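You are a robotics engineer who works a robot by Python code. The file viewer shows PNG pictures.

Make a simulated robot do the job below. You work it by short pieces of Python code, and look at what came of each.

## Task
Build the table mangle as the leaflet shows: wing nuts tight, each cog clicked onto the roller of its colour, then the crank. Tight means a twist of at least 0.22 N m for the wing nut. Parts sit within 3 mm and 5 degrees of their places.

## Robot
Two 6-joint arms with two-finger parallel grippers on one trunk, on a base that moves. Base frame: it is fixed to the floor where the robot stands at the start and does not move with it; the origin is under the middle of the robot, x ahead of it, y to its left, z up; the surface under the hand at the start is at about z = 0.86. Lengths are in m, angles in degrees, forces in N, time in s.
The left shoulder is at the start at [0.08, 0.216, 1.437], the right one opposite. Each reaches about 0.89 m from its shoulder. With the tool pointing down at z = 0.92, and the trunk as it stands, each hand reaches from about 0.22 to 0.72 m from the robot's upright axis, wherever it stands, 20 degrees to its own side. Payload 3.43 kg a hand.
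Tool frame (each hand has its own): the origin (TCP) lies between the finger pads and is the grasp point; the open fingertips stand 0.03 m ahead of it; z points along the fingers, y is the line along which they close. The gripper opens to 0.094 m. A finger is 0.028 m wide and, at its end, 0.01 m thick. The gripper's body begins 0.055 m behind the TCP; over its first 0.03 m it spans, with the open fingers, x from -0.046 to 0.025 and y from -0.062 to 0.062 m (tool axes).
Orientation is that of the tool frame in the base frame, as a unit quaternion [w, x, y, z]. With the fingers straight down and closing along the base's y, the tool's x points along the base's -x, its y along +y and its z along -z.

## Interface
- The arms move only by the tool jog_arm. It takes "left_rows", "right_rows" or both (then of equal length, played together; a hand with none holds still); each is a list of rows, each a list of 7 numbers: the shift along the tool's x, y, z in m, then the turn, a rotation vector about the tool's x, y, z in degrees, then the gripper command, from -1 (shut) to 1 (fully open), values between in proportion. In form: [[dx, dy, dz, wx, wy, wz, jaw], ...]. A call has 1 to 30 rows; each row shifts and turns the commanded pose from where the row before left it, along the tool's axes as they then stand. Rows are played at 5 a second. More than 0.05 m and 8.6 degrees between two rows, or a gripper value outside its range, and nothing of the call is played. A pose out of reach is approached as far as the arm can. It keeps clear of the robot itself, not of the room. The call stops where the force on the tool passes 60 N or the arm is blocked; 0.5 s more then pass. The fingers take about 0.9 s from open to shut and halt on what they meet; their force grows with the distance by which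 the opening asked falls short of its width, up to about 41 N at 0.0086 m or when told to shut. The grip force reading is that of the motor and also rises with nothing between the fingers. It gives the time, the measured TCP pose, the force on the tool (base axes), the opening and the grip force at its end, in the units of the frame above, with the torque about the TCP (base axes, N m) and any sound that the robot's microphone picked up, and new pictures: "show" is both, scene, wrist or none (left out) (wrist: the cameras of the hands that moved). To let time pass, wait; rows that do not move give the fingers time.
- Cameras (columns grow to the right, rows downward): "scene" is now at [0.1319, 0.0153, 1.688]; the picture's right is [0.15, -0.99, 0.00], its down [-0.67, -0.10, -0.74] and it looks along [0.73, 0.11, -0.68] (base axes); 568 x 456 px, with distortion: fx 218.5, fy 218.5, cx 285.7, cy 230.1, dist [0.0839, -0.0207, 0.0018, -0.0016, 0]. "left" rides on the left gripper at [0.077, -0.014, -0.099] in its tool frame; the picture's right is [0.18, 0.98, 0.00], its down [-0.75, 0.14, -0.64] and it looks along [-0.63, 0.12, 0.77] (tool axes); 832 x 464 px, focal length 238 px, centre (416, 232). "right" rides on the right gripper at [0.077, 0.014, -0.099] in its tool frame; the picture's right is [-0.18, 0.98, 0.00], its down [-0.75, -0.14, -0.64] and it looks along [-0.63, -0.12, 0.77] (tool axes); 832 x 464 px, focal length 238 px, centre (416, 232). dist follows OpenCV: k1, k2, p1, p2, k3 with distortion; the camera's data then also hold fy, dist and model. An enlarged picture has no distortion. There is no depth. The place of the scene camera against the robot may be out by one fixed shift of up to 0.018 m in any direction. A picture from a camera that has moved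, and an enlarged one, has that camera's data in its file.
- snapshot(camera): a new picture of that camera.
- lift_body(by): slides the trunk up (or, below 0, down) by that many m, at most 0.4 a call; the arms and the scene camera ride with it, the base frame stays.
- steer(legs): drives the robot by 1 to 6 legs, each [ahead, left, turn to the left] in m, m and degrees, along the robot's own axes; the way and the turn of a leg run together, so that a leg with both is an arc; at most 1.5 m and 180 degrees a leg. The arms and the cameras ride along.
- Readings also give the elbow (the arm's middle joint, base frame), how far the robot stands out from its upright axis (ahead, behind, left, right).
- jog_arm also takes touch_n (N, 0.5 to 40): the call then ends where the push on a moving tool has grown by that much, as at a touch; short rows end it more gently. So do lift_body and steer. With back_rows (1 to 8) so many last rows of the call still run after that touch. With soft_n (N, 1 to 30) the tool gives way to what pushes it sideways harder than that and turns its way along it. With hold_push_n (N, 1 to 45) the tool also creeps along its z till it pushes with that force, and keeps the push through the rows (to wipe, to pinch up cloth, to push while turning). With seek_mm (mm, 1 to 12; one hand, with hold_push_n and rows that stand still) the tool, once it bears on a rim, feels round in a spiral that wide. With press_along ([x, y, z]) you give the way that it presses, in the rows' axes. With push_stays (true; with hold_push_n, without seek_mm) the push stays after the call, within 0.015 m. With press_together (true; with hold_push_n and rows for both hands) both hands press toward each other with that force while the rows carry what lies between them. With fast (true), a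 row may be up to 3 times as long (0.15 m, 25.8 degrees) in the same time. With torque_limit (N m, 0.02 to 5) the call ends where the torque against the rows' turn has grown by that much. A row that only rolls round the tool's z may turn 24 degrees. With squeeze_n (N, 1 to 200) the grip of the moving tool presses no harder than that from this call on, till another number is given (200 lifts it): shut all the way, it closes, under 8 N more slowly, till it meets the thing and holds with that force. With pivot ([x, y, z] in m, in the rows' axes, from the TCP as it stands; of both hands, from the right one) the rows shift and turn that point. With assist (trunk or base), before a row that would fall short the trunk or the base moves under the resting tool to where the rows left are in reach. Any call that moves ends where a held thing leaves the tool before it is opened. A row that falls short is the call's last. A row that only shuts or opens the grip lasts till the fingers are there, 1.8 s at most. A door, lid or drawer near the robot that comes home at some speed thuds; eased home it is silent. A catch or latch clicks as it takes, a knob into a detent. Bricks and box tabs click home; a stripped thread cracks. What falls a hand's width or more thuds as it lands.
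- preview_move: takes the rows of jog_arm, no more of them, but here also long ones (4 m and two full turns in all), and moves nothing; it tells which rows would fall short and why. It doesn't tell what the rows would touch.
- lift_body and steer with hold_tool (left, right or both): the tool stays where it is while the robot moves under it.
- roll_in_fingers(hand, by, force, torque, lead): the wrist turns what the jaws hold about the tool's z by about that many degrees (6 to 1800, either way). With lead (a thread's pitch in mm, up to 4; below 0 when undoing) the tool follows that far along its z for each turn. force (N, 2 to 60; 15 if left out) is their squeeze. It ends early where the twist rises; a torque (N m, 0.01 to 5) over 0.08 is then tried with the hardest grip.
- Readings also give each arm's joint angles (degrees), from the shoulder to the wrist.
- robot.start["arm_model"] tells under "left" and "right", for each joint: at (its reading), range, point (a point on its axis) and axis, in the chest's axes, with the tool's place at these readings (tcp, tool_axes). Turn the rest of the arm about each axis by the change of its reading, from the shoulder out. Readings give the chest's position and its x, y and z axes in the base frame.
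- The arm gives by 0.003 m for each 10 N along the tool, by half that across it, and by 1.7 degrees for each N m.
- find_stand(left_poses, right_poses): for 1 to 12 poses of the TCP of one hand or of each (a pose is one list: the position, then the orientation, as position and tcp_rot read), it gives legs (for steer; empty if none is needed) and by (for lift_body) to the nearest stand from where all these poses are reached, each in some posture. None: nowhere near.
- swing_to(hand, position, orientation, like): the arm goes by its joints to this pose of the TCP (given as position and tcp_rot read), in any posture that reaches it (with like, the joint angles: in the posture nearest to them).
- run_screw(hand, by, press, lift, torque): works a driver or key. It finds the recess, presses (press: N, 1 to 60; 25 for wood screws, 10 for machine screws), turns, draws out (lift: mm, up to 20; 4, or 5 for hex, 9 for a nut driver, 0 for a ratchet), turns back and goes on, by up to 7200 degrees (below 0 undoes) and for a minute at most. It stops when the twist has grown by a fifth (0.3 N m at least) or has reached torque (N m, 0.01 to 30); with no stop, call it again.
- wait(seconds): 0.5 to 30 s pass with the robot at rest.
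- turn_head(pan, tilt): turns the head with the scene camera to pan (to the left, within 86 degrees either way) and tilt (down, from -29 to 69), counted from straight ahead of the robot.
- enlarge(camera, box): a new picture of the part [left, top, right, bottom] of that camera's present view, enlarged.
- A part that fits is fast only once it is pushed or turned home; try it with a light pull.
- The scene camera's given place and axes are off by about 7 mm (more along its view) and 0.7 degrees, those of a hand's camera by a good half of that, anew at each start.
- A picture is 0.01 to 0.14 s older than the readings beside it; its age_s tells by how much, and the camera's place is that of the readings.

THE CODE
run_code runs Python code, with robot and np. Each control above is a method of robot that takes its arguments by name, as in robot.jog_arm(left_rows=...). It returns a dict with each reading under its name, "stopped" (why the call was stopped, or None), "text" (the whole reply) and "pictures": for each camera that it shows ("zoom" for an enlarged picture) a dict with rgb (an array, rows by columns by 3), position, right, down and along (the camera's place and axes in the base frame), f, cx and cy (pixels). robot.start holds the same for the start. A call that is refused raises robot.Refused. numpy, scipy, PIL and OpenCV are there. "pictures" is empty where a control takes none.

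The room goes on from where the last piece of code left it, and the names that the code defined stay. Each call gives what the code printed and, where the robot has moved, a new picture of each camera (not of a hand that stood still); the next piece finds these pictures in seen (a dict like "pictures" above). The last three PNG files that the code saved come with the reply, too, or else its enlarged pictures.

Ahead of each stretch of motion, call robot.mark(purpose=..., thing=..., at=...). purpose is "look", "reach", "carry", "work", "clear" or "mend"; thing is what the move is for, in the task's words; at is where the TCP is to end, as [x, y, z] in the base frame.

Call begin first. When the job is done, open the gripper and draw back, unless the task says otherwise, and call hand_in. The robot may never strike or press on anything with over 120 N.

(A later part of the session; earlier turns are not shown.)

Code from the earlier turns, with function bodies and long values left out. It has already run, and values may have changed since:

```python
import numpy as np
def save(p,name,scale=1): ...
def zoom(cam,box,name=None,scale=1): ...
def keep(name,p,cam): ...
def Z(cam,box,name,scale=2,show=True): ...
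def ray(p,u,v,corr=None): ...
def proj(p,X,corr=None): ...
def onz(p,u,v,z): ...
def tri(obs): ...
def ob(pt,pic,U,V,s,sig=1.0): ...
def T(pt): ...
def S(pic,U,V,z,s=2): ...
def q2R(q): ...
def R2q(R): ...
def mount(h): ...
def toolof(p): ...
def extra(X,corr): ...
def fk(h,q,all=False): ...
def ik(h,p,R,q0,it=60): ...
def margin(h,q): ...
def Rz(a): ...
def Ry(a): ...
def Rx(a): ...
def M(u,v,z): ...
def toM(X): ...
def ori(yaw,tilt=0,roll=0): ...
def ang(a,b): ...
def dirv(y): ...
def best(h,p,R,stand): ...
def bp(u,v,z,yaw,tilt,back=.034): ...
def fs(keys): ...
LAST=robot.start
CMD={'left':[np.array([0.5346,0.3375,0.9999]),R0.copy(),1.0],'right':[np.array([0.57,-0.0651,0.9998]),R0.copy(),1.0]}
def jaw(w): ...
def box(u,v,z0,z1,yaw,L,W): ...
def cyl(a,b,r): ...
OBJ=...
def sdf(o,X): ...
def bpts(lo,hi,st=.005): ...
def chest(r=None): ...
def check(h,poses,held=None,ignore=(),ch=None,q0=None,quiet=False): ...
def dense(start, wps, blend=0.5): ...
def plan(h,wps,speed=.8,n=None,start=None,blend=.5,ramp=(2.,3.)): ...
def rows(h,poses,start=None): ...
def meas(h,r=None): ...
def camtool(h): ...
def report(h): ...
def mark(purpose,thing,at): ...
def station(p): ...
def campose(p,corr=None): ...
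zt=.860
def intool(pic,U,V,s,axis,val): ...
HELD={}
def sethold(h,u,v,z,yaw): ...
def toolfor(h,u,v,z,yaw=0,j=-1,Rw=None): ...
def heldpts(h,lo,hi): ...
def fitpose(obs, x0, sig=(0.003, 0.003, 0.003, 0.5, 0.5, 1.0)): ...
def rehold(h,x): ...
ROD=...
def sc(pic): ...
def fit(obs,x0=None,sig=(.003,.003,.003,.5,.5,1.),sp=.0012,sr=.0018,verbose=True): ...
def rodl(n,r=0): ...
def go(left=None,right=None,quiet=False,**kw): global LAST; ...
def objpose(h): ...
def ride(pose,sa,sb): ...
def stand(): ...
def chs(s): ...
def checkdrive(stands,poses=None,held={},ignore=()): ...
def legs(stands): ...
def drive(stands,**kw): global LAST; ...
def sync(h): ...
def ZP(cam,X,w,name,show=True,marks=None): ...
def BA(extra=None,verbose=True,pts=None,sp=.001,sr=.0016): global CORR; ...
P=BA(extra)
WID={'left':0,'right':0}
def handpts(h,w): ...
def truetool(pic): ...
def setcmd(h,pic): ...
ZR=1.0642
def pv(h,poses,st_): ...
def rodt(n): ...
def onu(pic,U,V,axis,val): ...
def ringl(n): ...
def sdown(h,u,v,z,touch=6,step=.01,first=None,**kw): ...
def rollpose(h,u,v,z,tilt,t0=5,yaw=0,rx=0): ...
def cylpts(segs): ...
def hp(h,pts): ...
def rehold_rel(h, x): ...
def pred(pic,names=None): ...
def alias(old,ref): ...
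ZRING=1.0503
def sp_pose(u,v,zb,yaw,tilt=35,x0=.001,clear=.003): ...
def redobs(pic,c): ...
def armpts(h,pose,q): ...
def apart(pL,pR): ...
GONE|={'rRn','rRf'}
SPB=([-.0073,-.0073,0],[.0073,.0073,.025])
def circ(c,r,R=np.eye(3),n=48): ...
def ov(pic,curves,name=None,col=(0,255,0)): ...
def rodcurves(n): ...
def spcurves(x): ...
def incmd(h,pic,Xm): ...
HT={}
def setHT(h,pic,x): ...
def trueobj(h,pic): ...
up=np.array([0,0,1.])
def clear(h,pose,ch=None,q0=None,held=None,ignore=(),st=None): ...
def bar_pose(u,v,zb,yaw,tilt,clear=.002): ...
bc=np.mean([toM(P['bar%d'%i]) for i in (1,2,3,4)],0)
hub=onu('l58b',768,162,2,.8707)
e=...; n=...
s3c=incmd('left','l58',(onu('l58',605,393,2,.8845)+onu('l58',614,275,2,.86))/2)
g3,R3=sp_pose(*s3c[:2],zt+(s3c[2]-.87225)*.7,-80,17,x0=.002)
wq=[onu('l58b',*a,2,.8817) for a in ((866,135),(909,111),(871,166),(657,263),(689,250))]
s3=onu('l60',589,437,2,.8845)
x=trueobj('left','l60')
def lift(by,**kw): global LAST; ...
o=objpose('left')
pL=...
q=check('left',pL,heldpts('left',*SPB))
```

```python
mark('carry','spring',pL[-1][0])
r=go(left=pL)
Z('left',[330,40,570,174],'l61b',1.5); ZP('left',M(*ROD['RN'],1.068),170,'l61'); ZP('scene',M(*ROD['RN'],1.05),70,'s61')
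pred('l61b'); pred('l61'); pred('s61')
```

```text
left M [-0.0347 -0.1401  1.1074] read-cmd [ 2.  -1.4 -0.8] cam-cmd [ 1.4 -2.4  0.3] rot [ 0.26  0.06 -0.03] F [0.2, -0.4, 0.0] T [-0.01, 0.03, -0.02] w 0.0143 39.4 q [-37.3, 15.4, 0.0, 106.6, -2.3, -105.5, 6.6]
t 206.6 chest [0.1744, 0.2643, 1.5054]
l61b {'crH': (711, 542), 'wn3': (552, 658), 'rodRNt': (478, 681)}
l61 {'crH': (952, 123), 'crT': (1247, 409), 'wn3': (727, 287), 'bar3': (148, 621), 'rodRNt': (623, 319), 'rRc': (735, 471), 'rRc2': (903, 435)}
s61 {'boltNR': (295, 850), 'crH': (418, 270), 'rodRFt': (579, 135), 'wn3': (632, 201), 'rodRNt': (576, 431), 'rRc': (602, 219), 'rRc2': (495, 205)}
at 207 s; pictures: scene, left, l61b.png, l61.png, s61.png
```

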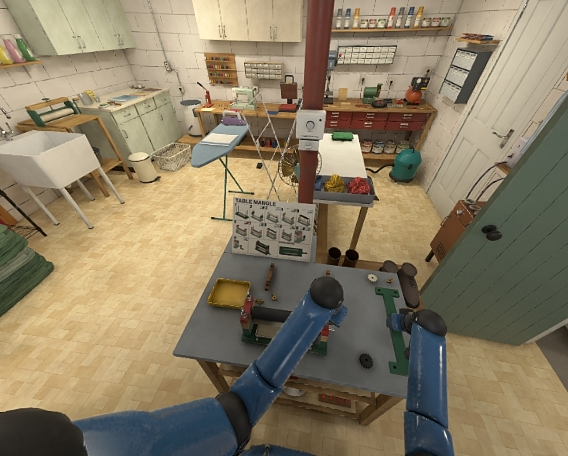

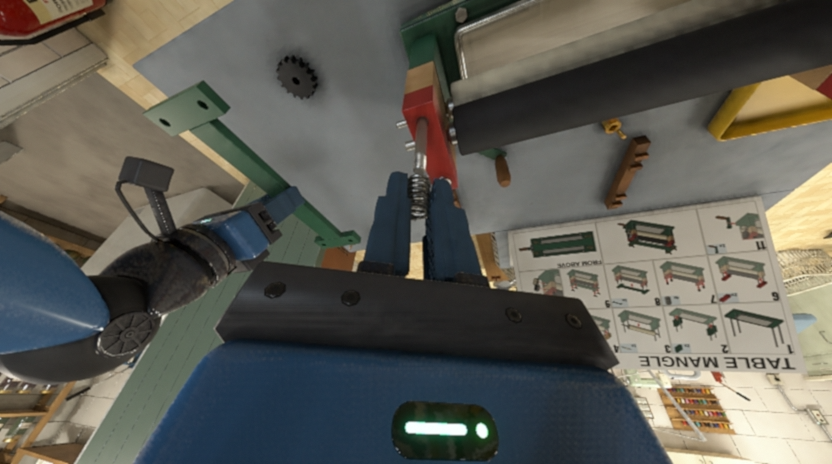

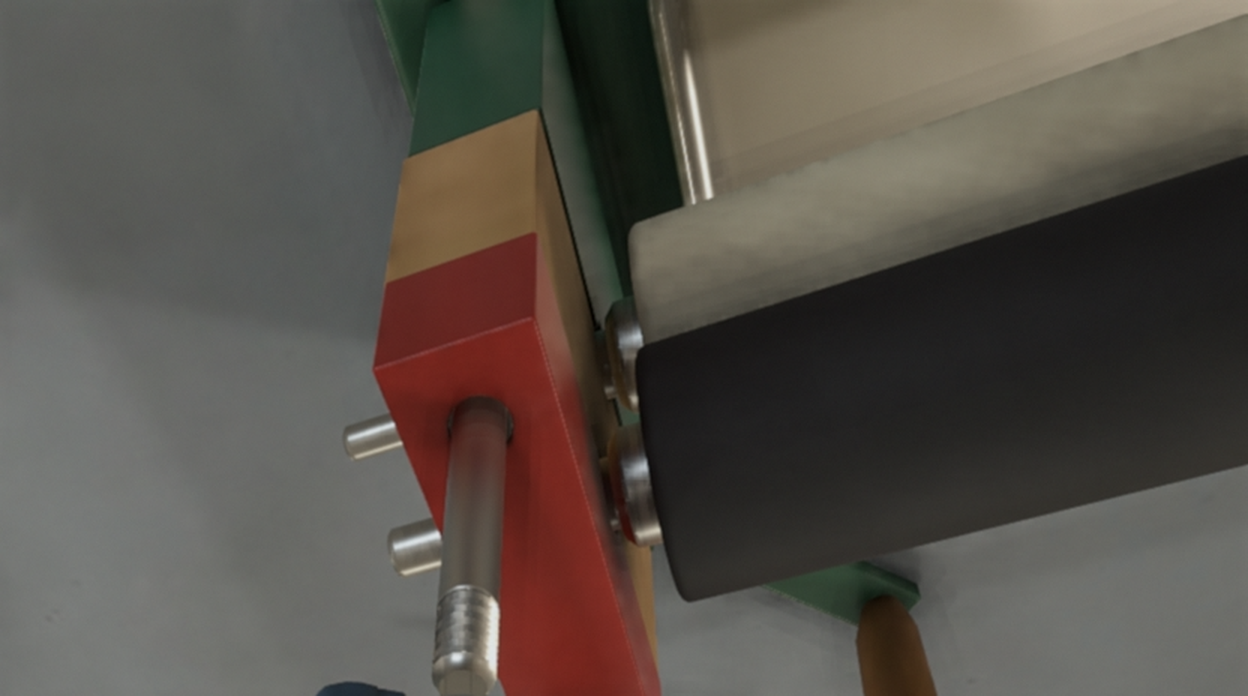

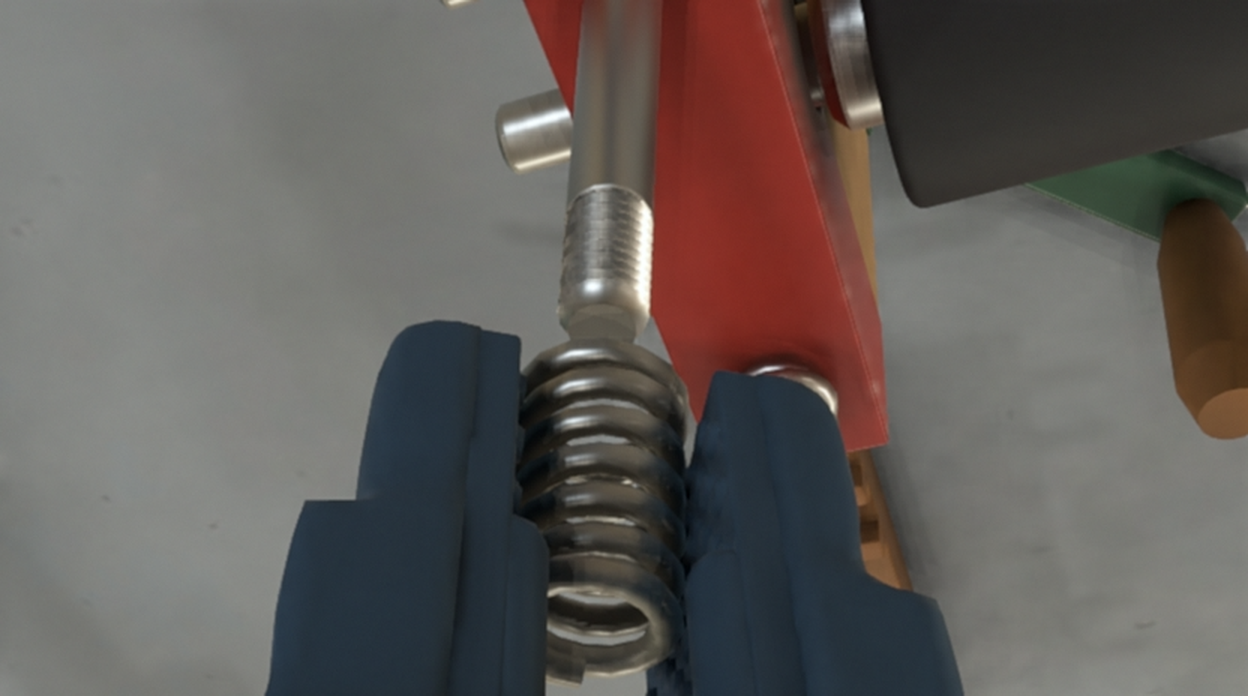

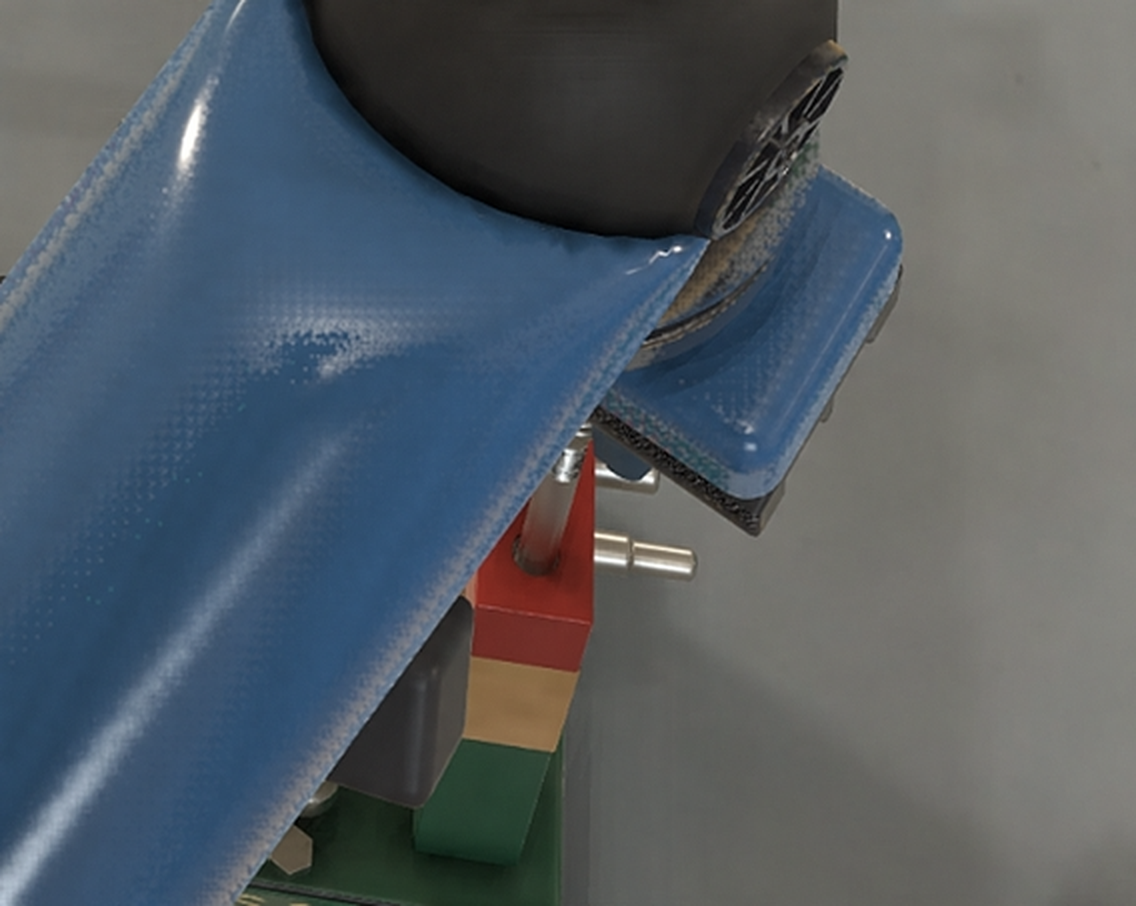

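```python
Z('left',[230,10,500,160],'l61c',1.5); pred('l61c')
def ringd(n,yaw):
    d=np.array([np.cos(np.radians(yaw)),np.sin(np.radians(yaw)),0]); c=np.array([*ROD[n],ZRING])-.004*d; t=np.cross([0,0,1],d); return (c-.01*t,c+.01*t)
obs=[('P',rodt('RN'),'l61',602,335,.3),('P','rRc2','l61',888,444,.3),('P','crT','l61',1231,413,.7),('L',ringd('RN',-36),'l61',606,184),
     ('L',rodl('RN',.004),'l61',582,5),('L',rodl('RN',.004),'l61',662,5),('L',rodl('RN',.004),'l61',569,190),('L',rodl('RN',.004),'l61',655,190),
     ('P',[-.0459,-.1516,1.010],'l61b',374,370,.4),('P',[-.0459,-.1280,1.010],'l61b',534,317,.4)]
fit(obs)
x=trueobj('left','l61'); print(x); ov('l61',rodcurves('RN')+spcurves(x))
```

```text
l61c {'cogB': (310, 325), 'bar1': (22, 289), 'boltNR': (1079, 16), 'crH': (1094, 622), 'barc': (108, 332)}
pose [0. 0. 0. 0. 0. 0.] sd [3. 3. 3.] [0.5 0.5 1. ]
 res [-0.4  0.9  0.2  0.2 -0.7 -0.9 -0.6  0.7 -0.3 -0.3 -0.2  1.3  0.   0.6  0.2]
  left [-0.7  2.1 -0.3] [ 0.06 -0.02  0.05]
[ -0.0316  -0.1398   1.0712   0.2295   0.215  -29.9778]
at 207 s; pictures: l61c.png, l61_ov.png
```

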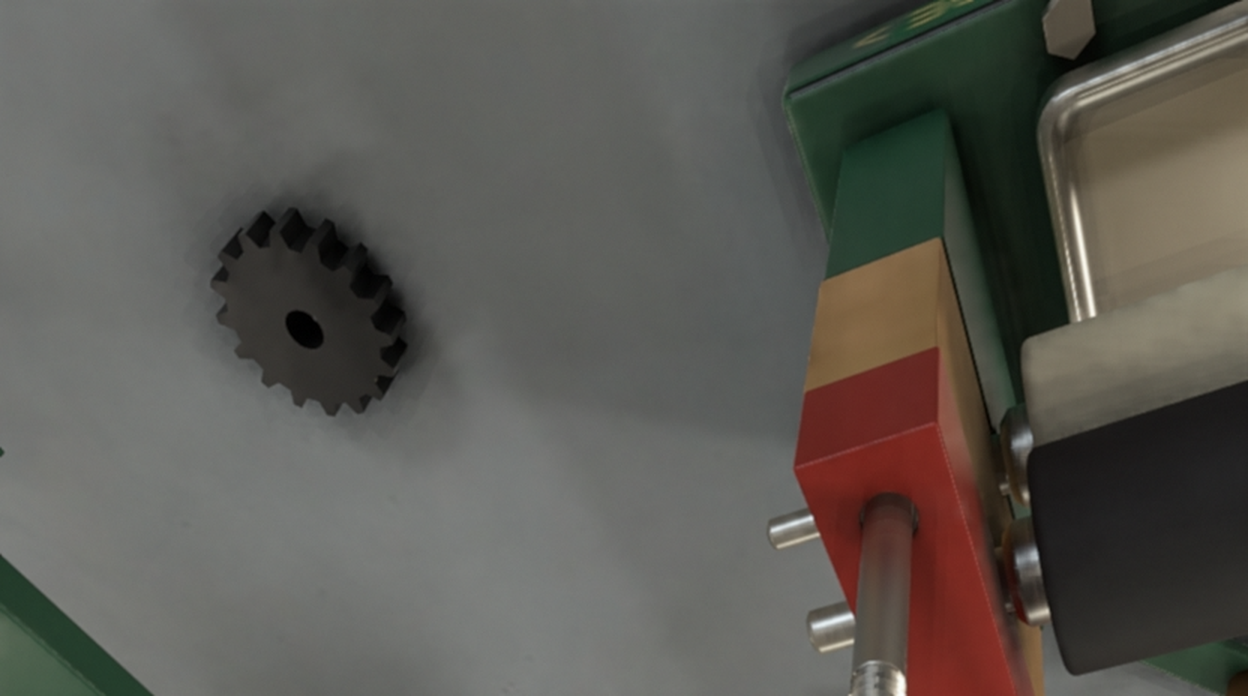

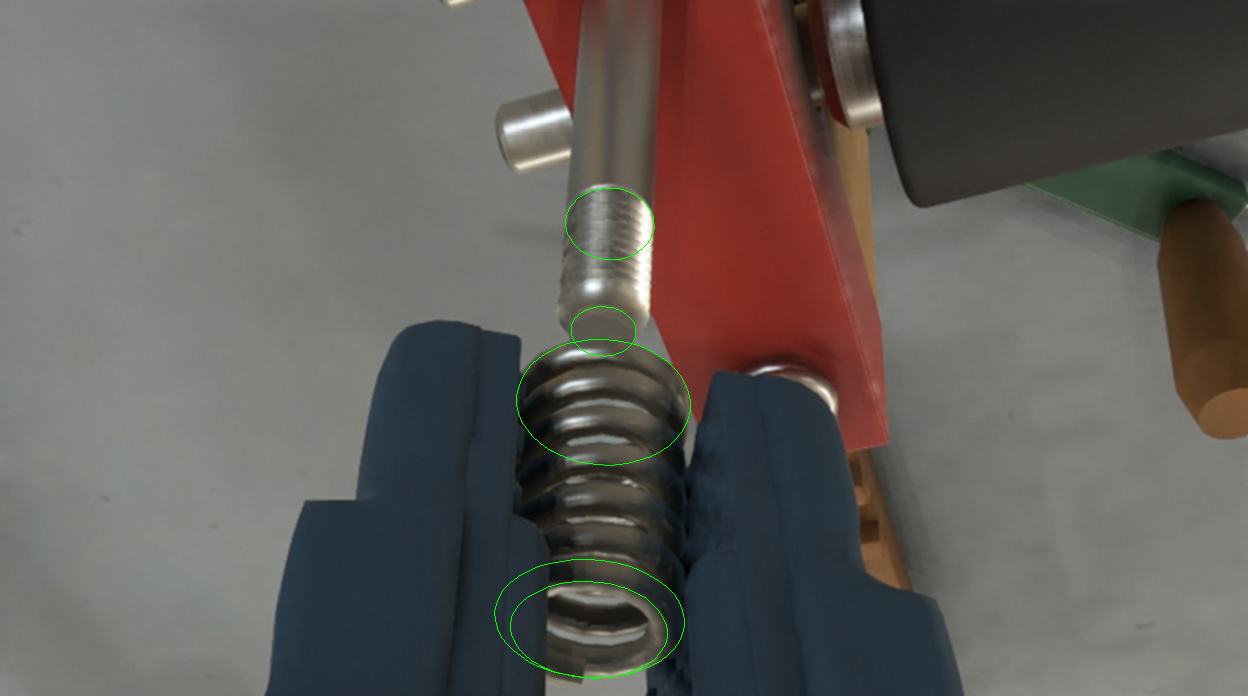

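```python
rehold('left',x)
zs=[1.068,1.065,1.062,1.059,1.056,1.053,1.051,1.049,1.046,1.042,1.037,1.032,1.027,1.022,1.017]
pL=[toolfor('left',ROD['RN'][0]-.0003,ROD['RN'][1]+.0001,z,-30) for z in zs]
r=go(left=pL,touch_n=5); print(objpose('left'))
ZP('left',M(*ROD['RN'],objpose('left')[2]+.01),220,'l62')
```

```text
left M [-0.0378 -0.14    1.0516] read-cmd [-0.2 -0.9 -2. ] cam-cmd [-0.5 -2.4 -1.2] rot [ 0.2   0.16 -0.  ] F [1.4, 2.2, -0.2] T [0.04, 0.02, 0.04] w 0.0143 40.1 q [-37.4, 11.9, 0.0, 101.1, -2.1, -96.2, 7.1]
t 210.1 chest [0.1747, 0.2642, 1.5053]
[ -0.0327  -0.1398   1.017   -0.       0.     -30.    ]
at 210 s; pictures: scene, left, l62.png
```

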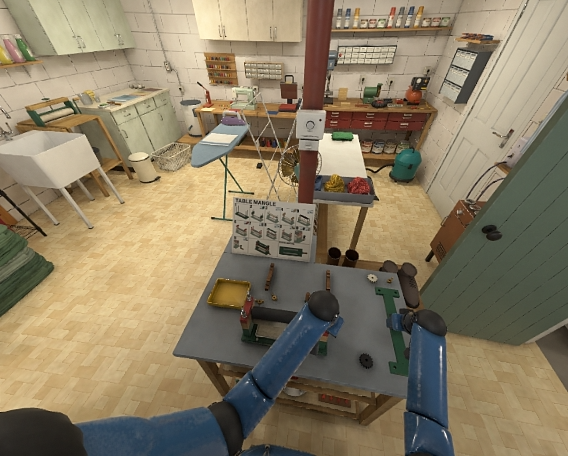

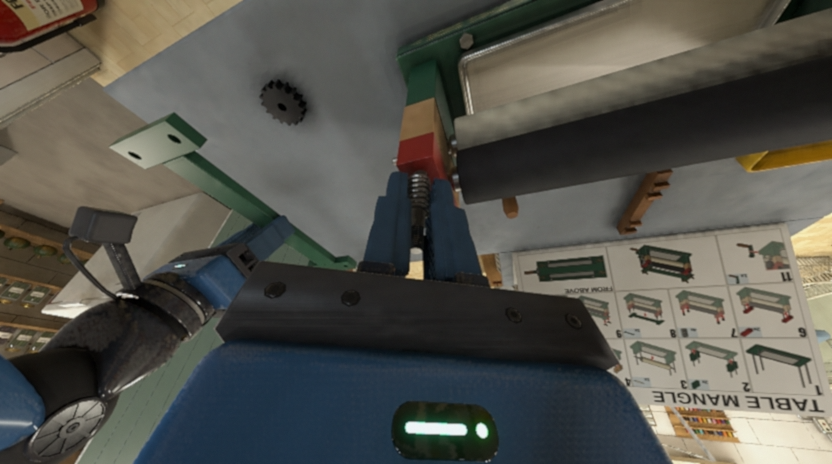

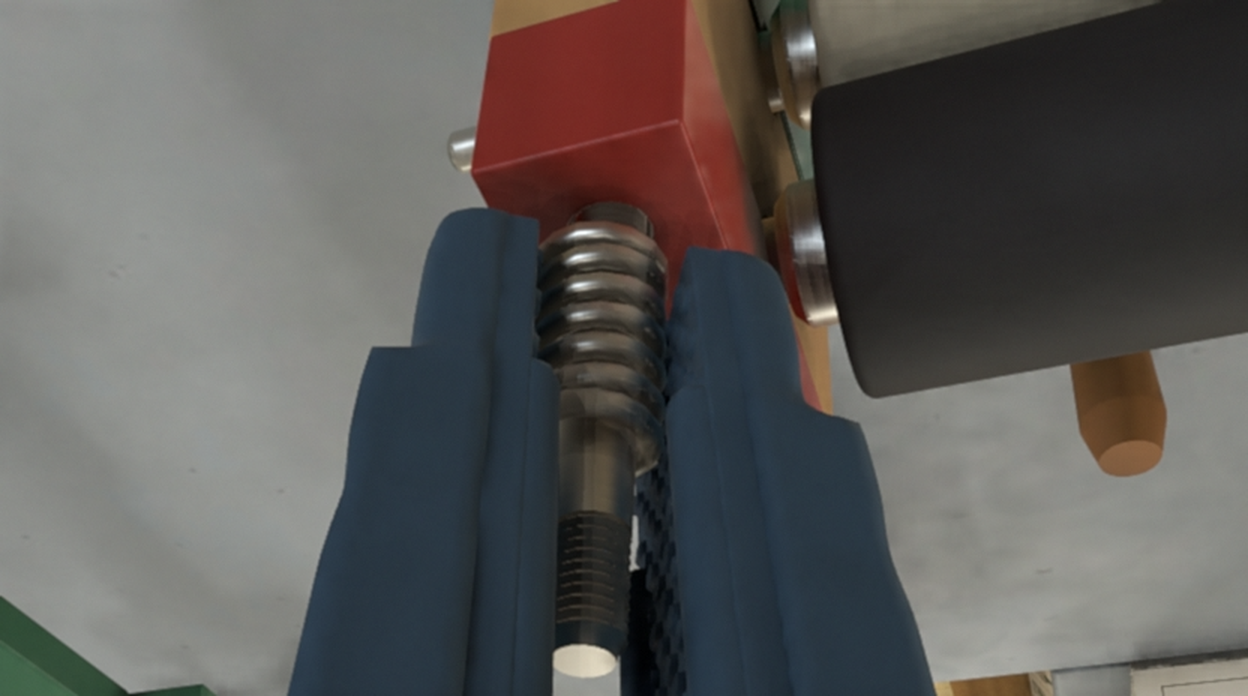

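```python
OBJ['sp3']=('cyl',np.array([*ROD['RN'],1.01]),np.array([*ROD['RN'],1.035]),.0073); WID['left']=0
def barpts(h): return np.concatenate([heldpts(h,[-.125,-.018,0],[.125,.018,.014]),heldpts(h,[.125,-.045,0],[.155,.045,.014]),heldpts(h,[-.155,-.045,0],[-.125,.045,.014])])
p,R,_=CMD['left']
rel=[(p,R,jaw(.022)),(p,R,jaw(.032)),(p,R,jaw(.032))]
pL=rel+plan('left',[(p+up*.062,R,jaw(.032),.3),(M(.05,.0,1.125),ori(-50,25),jaw(.035)),(M(.10,.17,1.12),ori(-80,25),jaw(.04)),(M(.10,.26,1.085),ori(-95,25),jaw(.04))],start=rel[-1],speed=.75)
o=objpose('right')
pR=plan('right',[toolfor('right',.055,-.385,1.06,15),toolfor('right',.05,-.25,1.092,55),toolfor('right',.005,-.03,ZR+.025,88),toolfor('right',0,0,ZR+.008,90)],speed=.6)
pR=[tuple(CMD['right'])]*2+pR
q=check('left',pL); q=check('right',pR,barpts('right')); apart(pL,pR)
n=max(len(pL),len(pR)); pL+=[pL[-1]]*(n-len(pL)); pR+=[pR[-1]]*(n-len(pR))
print([round(1e3*np.linalg.norm((barpts('right')@b[1].T+b[0])[:,None]-(np.concatenate(list(handpts('left',.04).values()))@a[1].T+a[0])[None],axis=2).min()) for a,b in zip(pL,pR)])
print(robot.preview_move(left_rows=rows('left',pL),right_rows=rows('right',pR))['text'][:400])
```

```text
left rows 19 min margin (2, 15, [16.0, 32.0, 0.0, 77.0, 27.0, -113.0, -93.0]) end q [21.0, 37.0, 0.0, 66.0, 24.0, -112.0, -108.0] | near: {'fing-sp3': (3, 0), 'fing-rodRN': (6, 0), 'fing-rR': (8, 0)}
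right rows 25 min margin (4, 16, [-3.0, 16.0, 0.0, 108.0, 23.0, -111.0, -51.0]) end q [-25.0, 21.0, 0.0, 97.0, 23.0, -106.0, -57.0] | near: {'held-rodLN': (8, 24), 'held-rodLF': (8, 24), 'held-rodRN': (8, 24), 'held-rodRF': (8, 24)}
apart mm [131, 131, 132, 135, 136, 156, 180, 195, 212, 228, 251, 277, 300, 323, 345, 365, 355, 337, 314, 289, 264, 240, 220, 210, 207]
[202, 202, 200, 198, 202, 223, 242, 235, 227, 223, 219, 219, 221, 225, 230, 237, 237, 227, 207, 184, 157, 128, 103, 90, 86]
every row is in reach
at 210 s; pictures: scene
```

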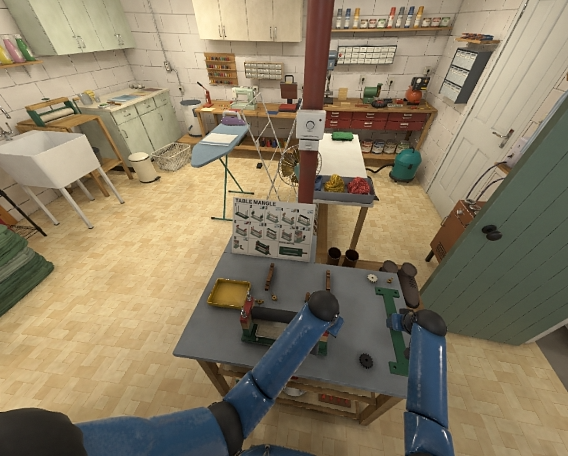

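```python
pL=rel+plan('left',[(p+up*.062,R,jaw(.032),.3),(M(.06,.0,1.122),ori(-35,25),jaw(.035)),(M(.12,.16,1.112),ori(-48,22),jaw(.04)),(M(.11,.25,1.06),ori(-72,18),jaw(.04))],start=rel[-1],speed=.75)
pR=plan('right',[toolfor('right',.08,-.385,1.05,12),toolfor('right',.10,-.24,1.088,50),toolfor('right',.012,-.025,ZR+.021,88),toolfor('right',0,0,ZR+.008,90)],speed=.6)
pR=[tuple(CMD['right'])]*2+pR
q=check('left',pL); q=check('right',pR,barpts('right')); apart(pL,pR)
n=max(len(pL),len(pR)); pL+=[pL[-1]]*(n-len(pL)); pR+=[pR[-1]]*(n-len(pR))
dmin=min([round(1e3*np.linalg.norm((barpts('right')@b[1].T+b[0])[:,None]-(np.concatenate(list(handpts('left',.04).values()))@a[1].T+a[0])[None],axis=2).min()) for a,b in zip(pL,pR)]); print(dmin)
t_=robot.preview_move(left_rows=rows('left',pL),right_rows=rows('right',pR))['text']; print(t_[:200])
```

```text
left rows 20 min margin (10, 5, [-35.0, 15.0, 0.0, 109.0, -1.0, -105.0, 4.0]) end q [18.0, 31.0, 0.0, 73.0, 19.0, -103.0, -85.0] | near: {'fing-sp3': (3, 0), 'fing-rodRN': (6, 0), 'fing-rR': (8, 0)}
right rows 24 min margin (7, 18, [-13.0, 20.0, 0.0, 101.0, 23.0, -108.0, -53.0]) end q [-25.0, 21.0, 0.0, 97.0, 23.0, -106.0, -57.0] | near: {'held-rodRF': (8, 23), 'held-rodLN': (8, 23), 'held-rodLF': (8, 23), 'held-rodRN': (8, 23)}
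apart mm [131, 131, 132, 133, 131, 148, 173, 184, 189, 199, 211, 225, 239, 259, 276, 289, 293, 291, 274, 250, 225, 204, 192, 189]
66
every row is in reach
at 210 s; pictures: scene
```

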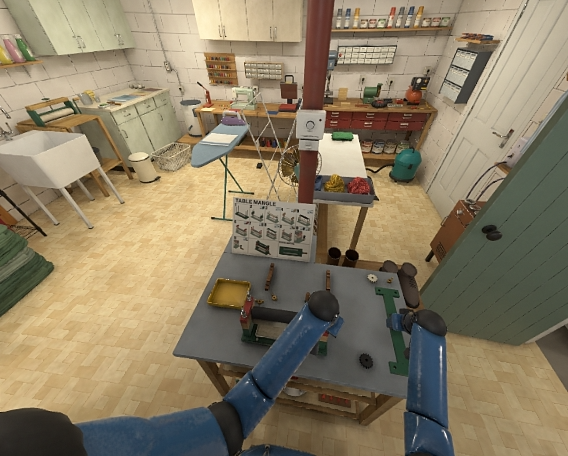

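```python
pR=[tuple(CMD['right'])]*2+plan('right',[toolfor('right',.08,-.385,1.05,12),toolfor('right',.10,-.24,1.089,50),toolfor('right',.012,-.025,ZR+.022,88),toolfor('right',0,0,ZR+.010,90)],speed=.6)
mark('carry','top bar',pR[-1][0])
r=go(left=pL,right=pR)
ZP('scene',M(0,0,1.07),130,'s63'); ZP('left',M(0,.1,1.06),330,'l63'); ZP('right',M(0,.14,1.07),260,'r63')
pred('s63'); pred('l63'); pred('r63')
```

```text
left M [0.1103 0.2489 1.0604] read-cmd [1.6 0.2 0.3] cam-cmd [ 0.2 -1.1  0.4] rot [ 0.21  0.06 -0.03] F [-1.0, -0.6, -0.3] T [0.02, -0.01, -0.02] w 0.0394 0.0 q [17.7, 31.5, 0.0, 72.3, 18.2, -103.0, -85.5]
right M [ 0.0033 -0.0097  1.1139] read-cmd [ 3.5 -4.5  2.1] cam-cmd [ 2.9 -2.7  2.9] rot [ 0.28 -0.    0.01] F [-0.1, 0.3, -4.9] T [-0.01, -0.01, 0.02] w 0.0356 40.7 q [-24.0, 21.6, 0.0, 96.6, 23.9, -106.2, -56.9]
t 216.0 chest [0.1751, 0.2644, 1.5054]
s63 {'boltNR': (777, 831), 'crH': (843, 521), 'crT': (762, 371), 'wn1': (338, 437), 'rodRFt': (929, 449), 'boltNL': (320, 756), 'boltFL': (373, 539), 'wn3': (958, 484), 'rodRNt': (928, 607), 'rodLFt': (237, 354), 'rodLNt': (192, 498), 'wn2': (466, 406), 'rLc': (232, 393), 'rRc': (942, 494), 'rRc2': (885, 486)}
l63 {'cogB': (785, 267), 'bar1': (738, 294), 'boltNR': (763, 116), 'crH': (1080, 212), 'crT': (1160, 283), 'barc': (762, 292), 'spot': (666, 115), 'rodRFt': (805, 559), 'wn3': (1111, 262), 'bar2': (744, 326), 'barc2': (768, 337), 'bar3': (1137, 384), 'bar4': (1117, 407), 'rodRNt': (627, 536), 'rodLFt': (773, 332), 'rodLNt': (344, 242), 'wn4': (1237, 435), 'rLc': (935, 107), 'barc4': (1131, 414), 'barc5': (1098, 407), 'rRc': (881, 447), 'rRc2': (883, 434)}
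r63 {'rodLFt': (499, 338), 'rodLNt': (753, 303), 'rLc': (452, 186)}
at 216 s; pictures: scene, right, left, s63.png, l63.png, r63.png
```

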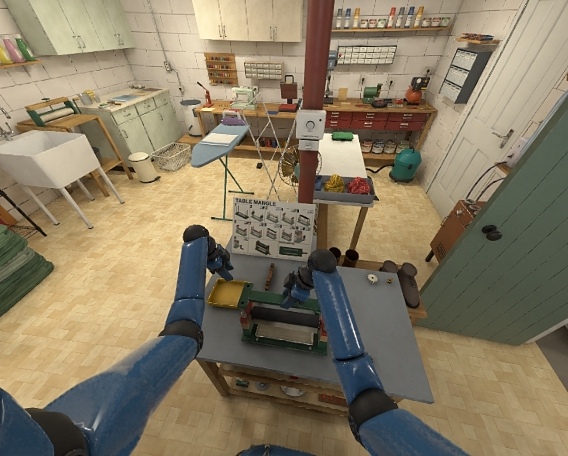

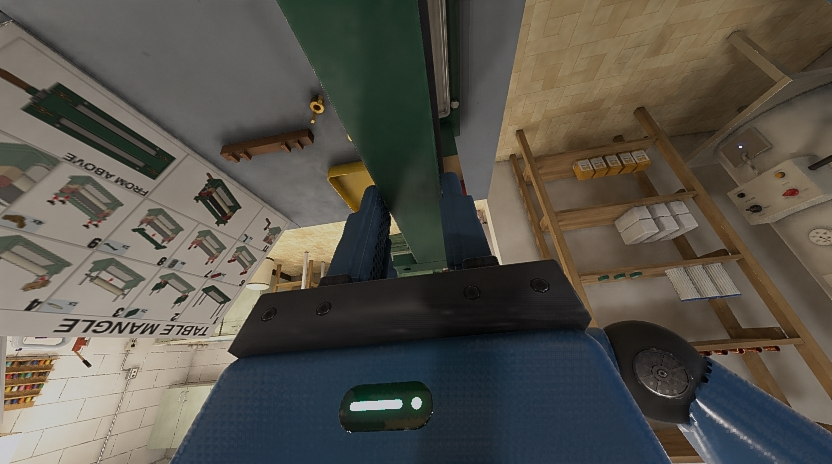

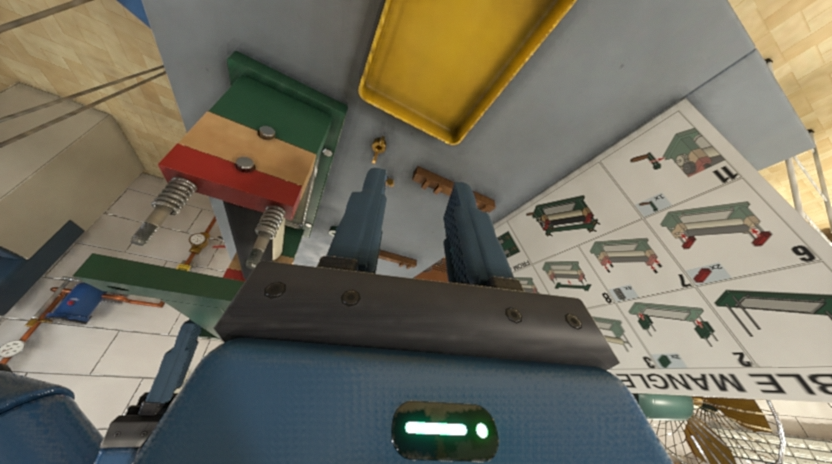

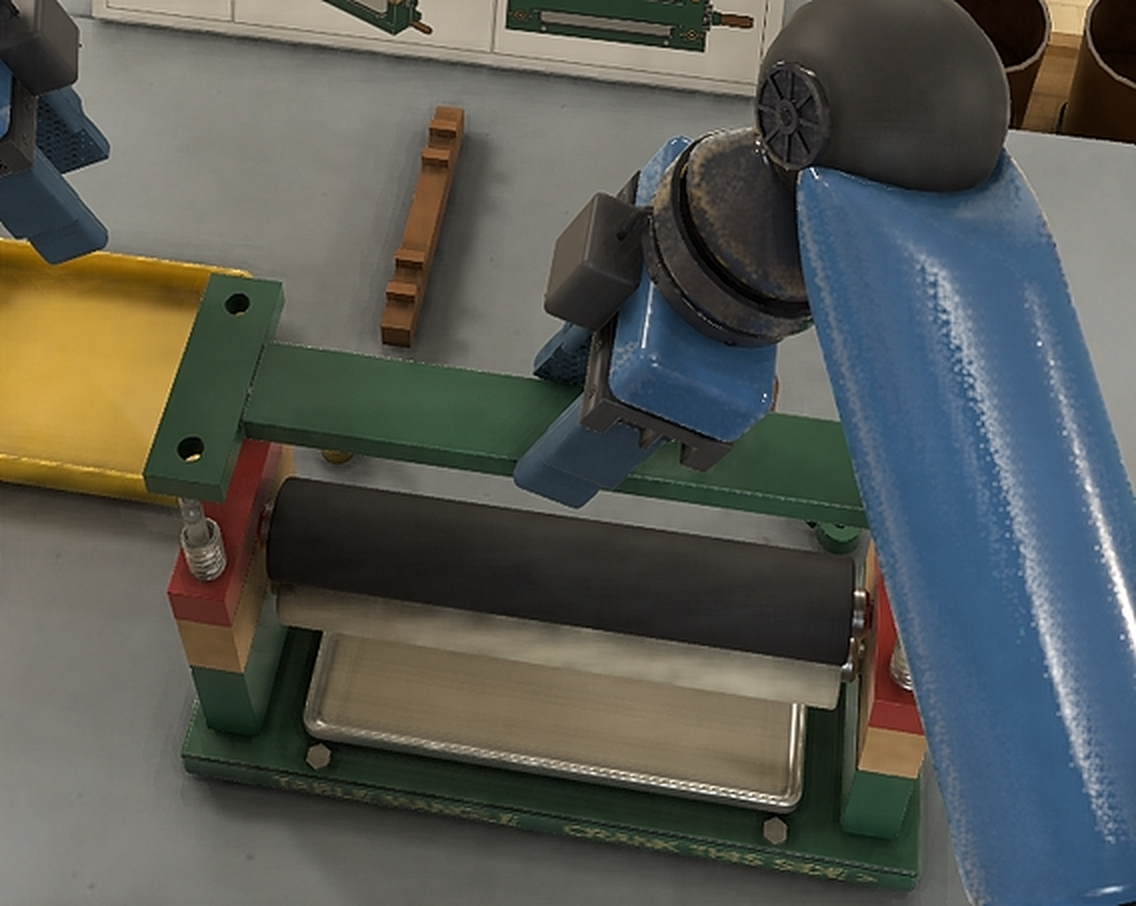

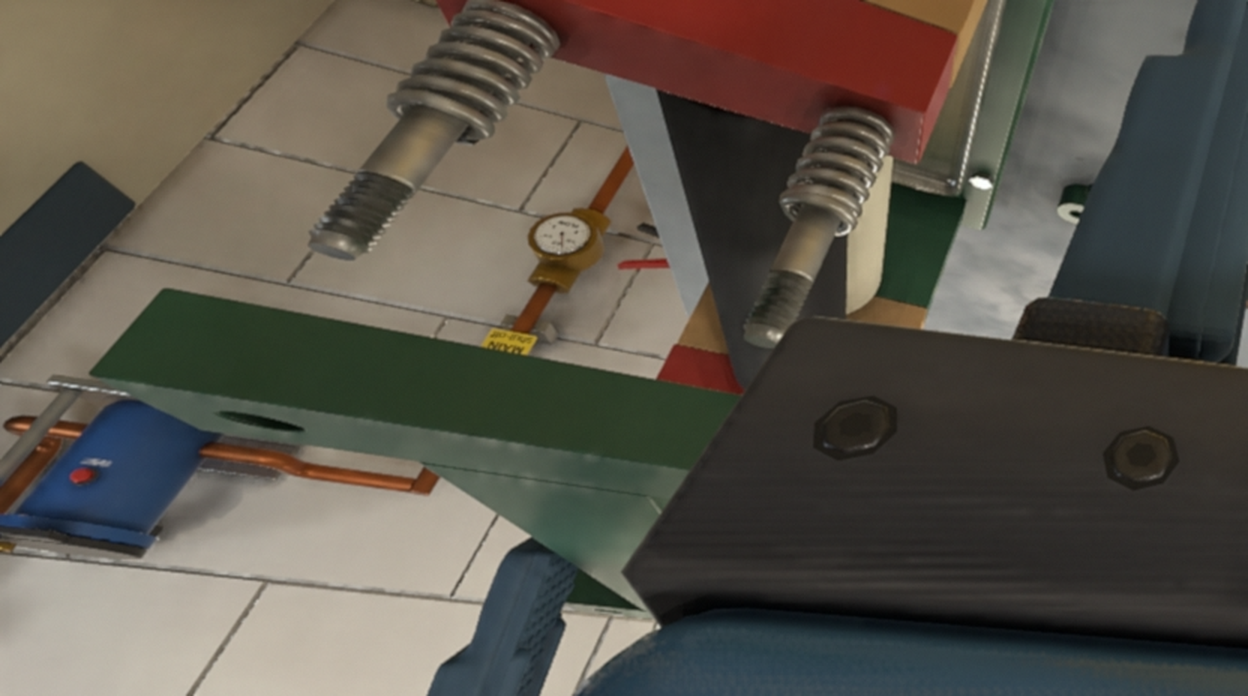

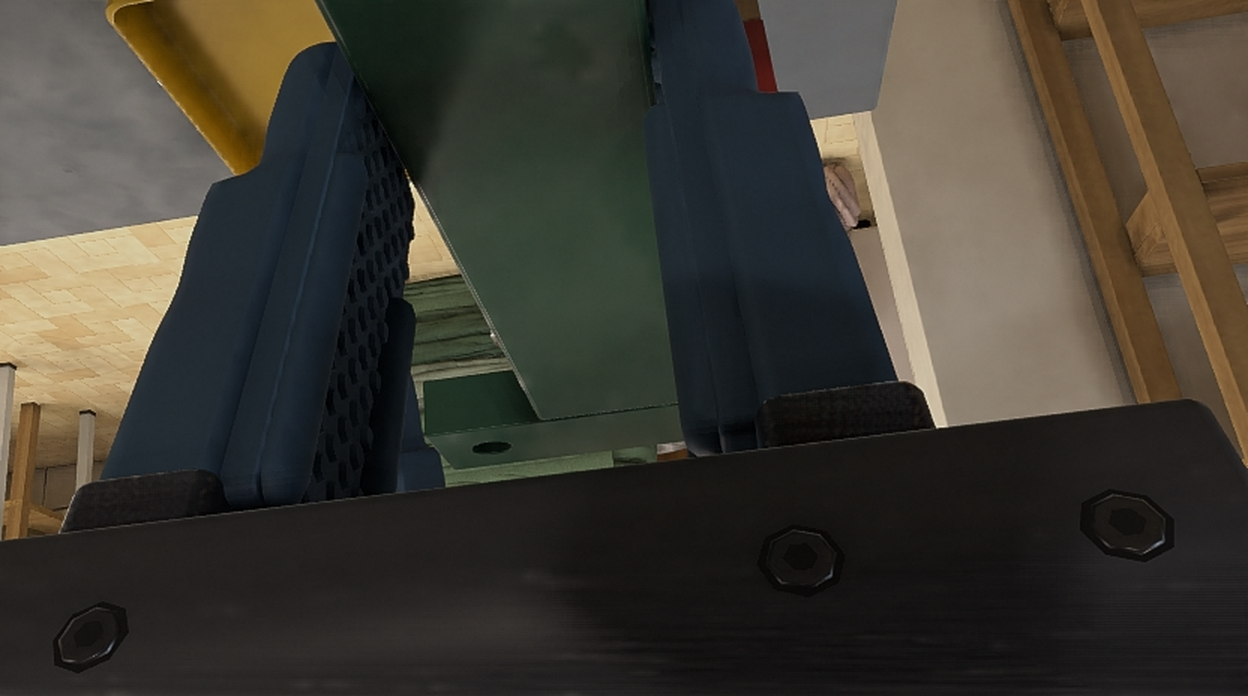

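```python
for k in('bar1','bar2','bar3','bar4','barc','barc2','barc4','barc5'): print(k,toM(P[k])-bc)
ZP('scene',M(0,.125,1.05),48,'s63a'); ZP('scene',M(-.01,-.09,1.03),60,'s63b'); pred('s63a'); pred('s63b')
Z('right',[260,0,520,145],'r63b',1.5); pred('r63b')
```

```text
bar1 [-0.1394  0.0322 -0.0004]
bar2 [-0.1397 -0.0315 -0.0002]
bar3 [0.1398 0.0314 0.0001]
bar4 [ 0.1393 -0.0321  0.0005]
barc [-0.1243  0.0447 -0.0006]
barc2 [-0.1247 -0.0444 -0.0004]
barc4 [ 0.1546 -0.0451  0.0001]
barc5 [ 0.1256 -0.0449  0.0001]
s63a {'wn1': (795, 441), 'boltFL': (889, 718), 'rodLFt': (519, 213), 'rodLNt': (398, 606), 'rLc': (507, 320)}
s63b {'crH': (694, 348), 'crT': (517, 23), 'rodRFt': (881, 192), 'wn3': (943, 268), 'rodRNt': (878, 536), 'rRc': (908, 289), 'rRc2': (784, 273)}
r63b {'wn1': (444, 660), 'boltNL': (930, 501), 'boltFL': (584, 572), 'wn2': (265, 513)}
at 216 s; pictures: s63a.png, s63b.png, r63b.png
```

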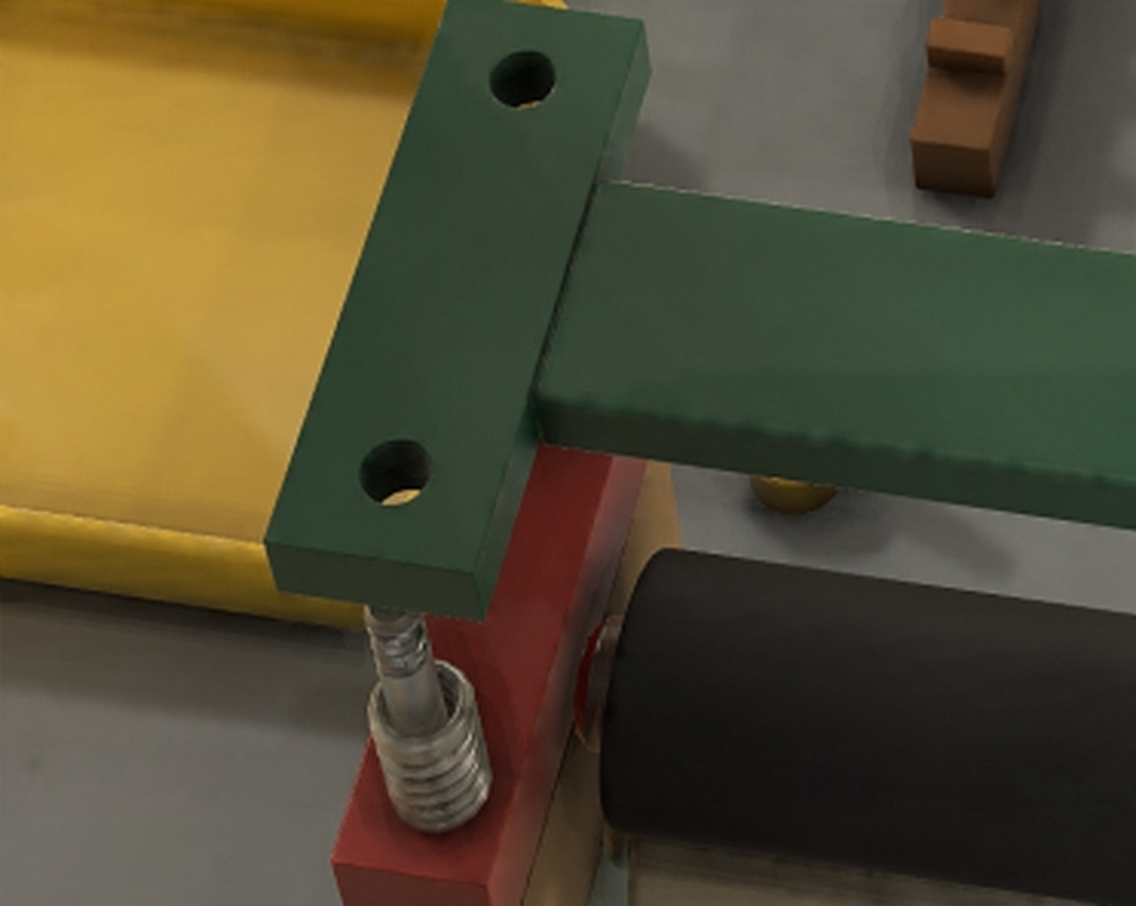

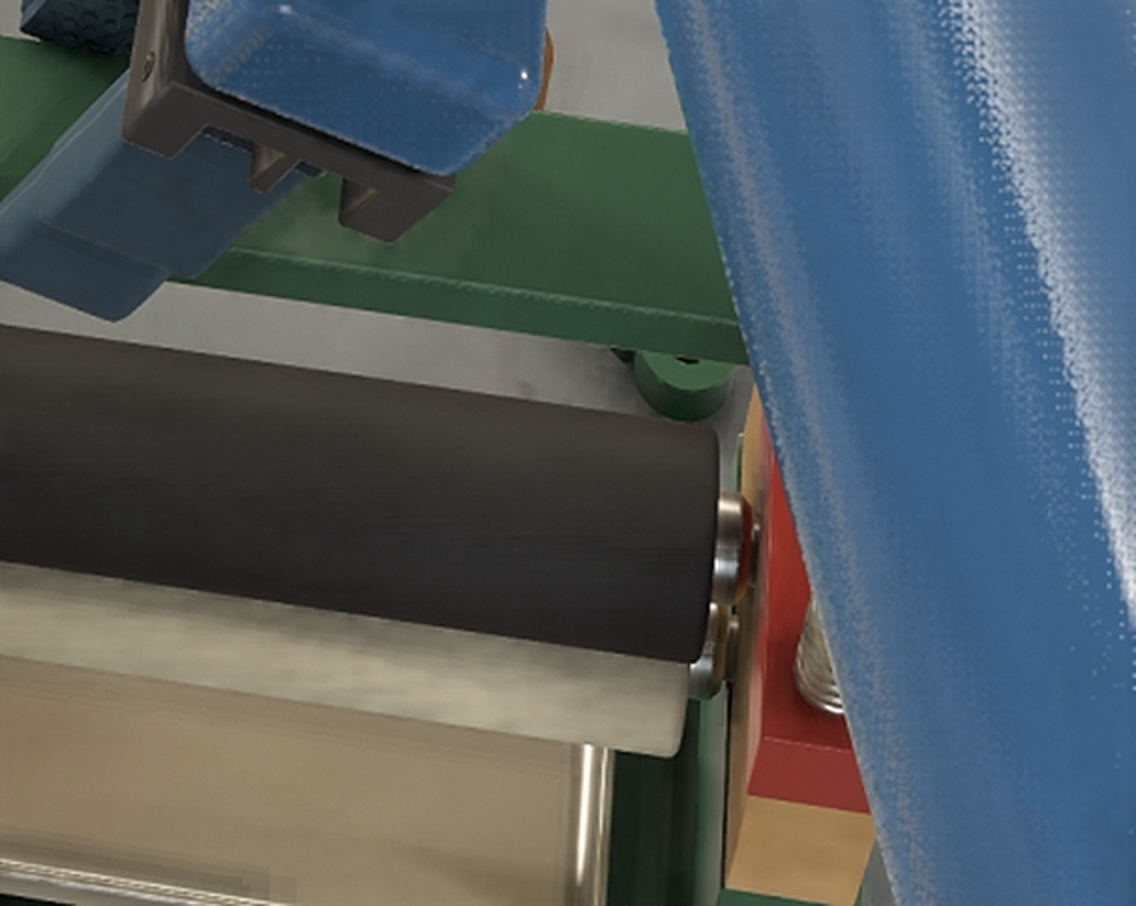

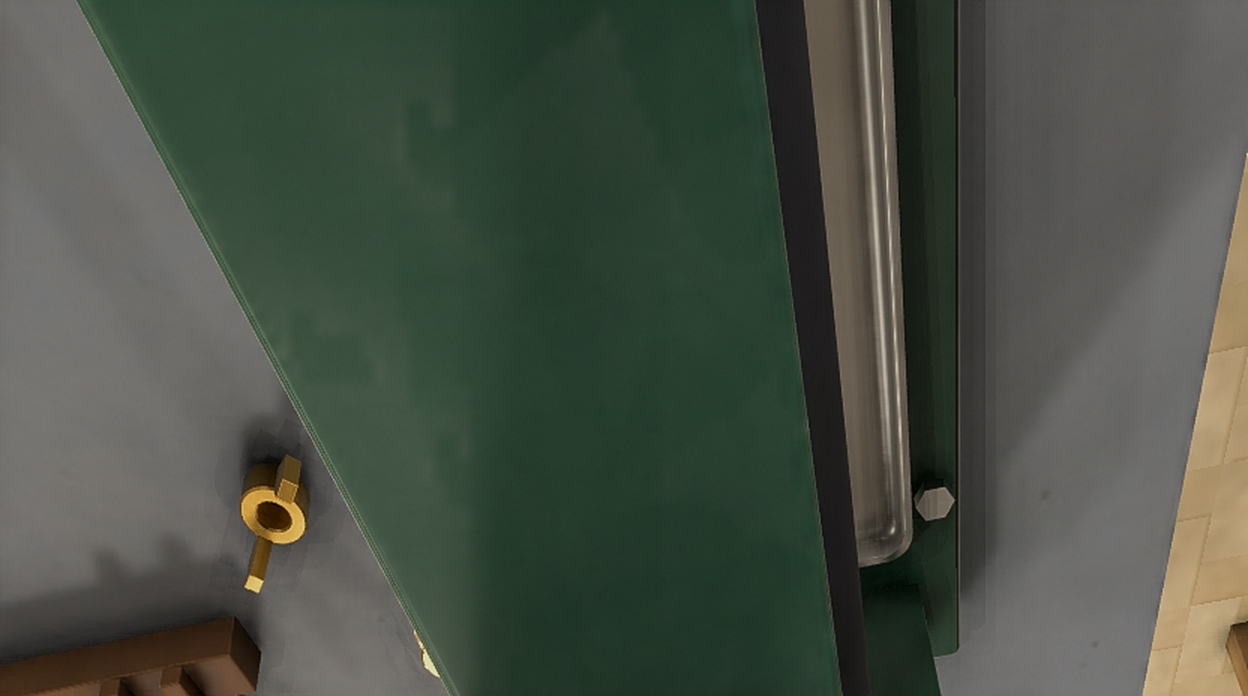

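```python
BT=.014
ft=([.018,-.1,BT-.0003],[.018,.1,BT-.0003]); nb=([-.018,-.1,.0003],[-.018,.1,.0003]); nt=([-.018,-.1,BT-.0003],[-.018,.1,BT-.0003])
obs=[('p',[.032,.14,BT],'s63a',522,79),('p',[-.032,.14,BT],'s63a',395,472),('p',[-.045,.155,BT],'s63a',265,542,.4),('p',[-.045,.125,BT],'s63a',478,571,.4),('p',[.045,.125,BT],'s63a',642,18,.4),('p',[-.045,.125,0],'s63a',484,620,.4),
 ('l',ft,'s63a',620,182,.3),('l',ft,'s63a',1130,252,.3),('l',nb,'s63a',560,446,.3),('l',nb,'s63a',1130,527,.3),('l',ft,'s63b',540,111,.3),('l',ft,'s63b',685,131,.3),('l',nb,'s63b',180,280,.3),('l',nb,'s63b',745,365,.3),
 ('P',[-.0462,.1524,1.01],'s63a',332,862,.5),('P','boltNL','s63',318,755,.4),('P','boltNR','s63',775,830,.4),('P',[-.0459,-.128,1.01],'s63b',763,738,.5),('L',rodl('LN',.004),'s63a',379,690),('L',rodl('LN',.004),'s63a',437,680),
 ('P',rodt('LN'),'l63',335,247),('P',rodt('LF'),'l63',764,339),('P','rLc','l63',920,107,.5),('p',[-.045,.155,0],'l63',164,288,.4),('p',[-.045,.155,BT],'l63',90,375,.4),('p',[-.032,.14,BT],'l63',260,421,.3),('l',([-.04,.155,0],[.04,.155,0]),'l63',735,393,.3),('l',([-.04,.155,BT],[.04,.155,BT]),'l63',690,470,.3),('p',[-.032,-.14,BT],'l63',610,611,.8),
 ('l',ft,'r63b',79,5,.3),('l',ft,'r63b',447,690,.3),('l',nt,'r63b',755,5,.3),('l',nt,'r63b',838,690,.3),('P','wn2','r63b',274,514,.5),('P','boltNL','r63b',935,501,.5),('p',[.032,.14,BT],'r63',491,447,.3)]
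x=fit(obs,[0.003,-.003,1.076,0,0,0],sig=(.003,.003,.003,1,1,1))
```

```text
pose [ 0.0051 -0.0031  1.0773  0.4891  0.1731  0.236 ] sd [0.25 0.21 0.35] [0.12 0.21 0.08]
 res [ 0.3 -0.5  0.9 -0.8 -0.7 -0.7 -1.1  0.   0.7  0.   0.4  1.3 -1.7 -1.1  1.6  2.3 -2.1 -2.   2.9  1.2 -1.4 -0.3 -0.2  0.7 -0.4  0.1 -0.7  1.   0.9 -0.1  0.1
 -1.2  0.2  0.6 -2.9  0.2  1.   0.5  1.2 -0.6 -0.9 -0.4  0.5  0.2  0.4  1.4 -0.4 -0.6 -0.2  1.   0.7  0.  -0.4 -0.5  0.1  0.4]
  left [1.7 1.7 0.5] [ 0.08 -0.02 -0.01]
  right [ 1.4 -1.1  0.8] [-0.05 -0.01 -0.03]
  scene [-0.3 -0.6  0.8] [ 0.02  0.02 -0.13]
at 216 s; pictures: none, as the robot has not moved
```

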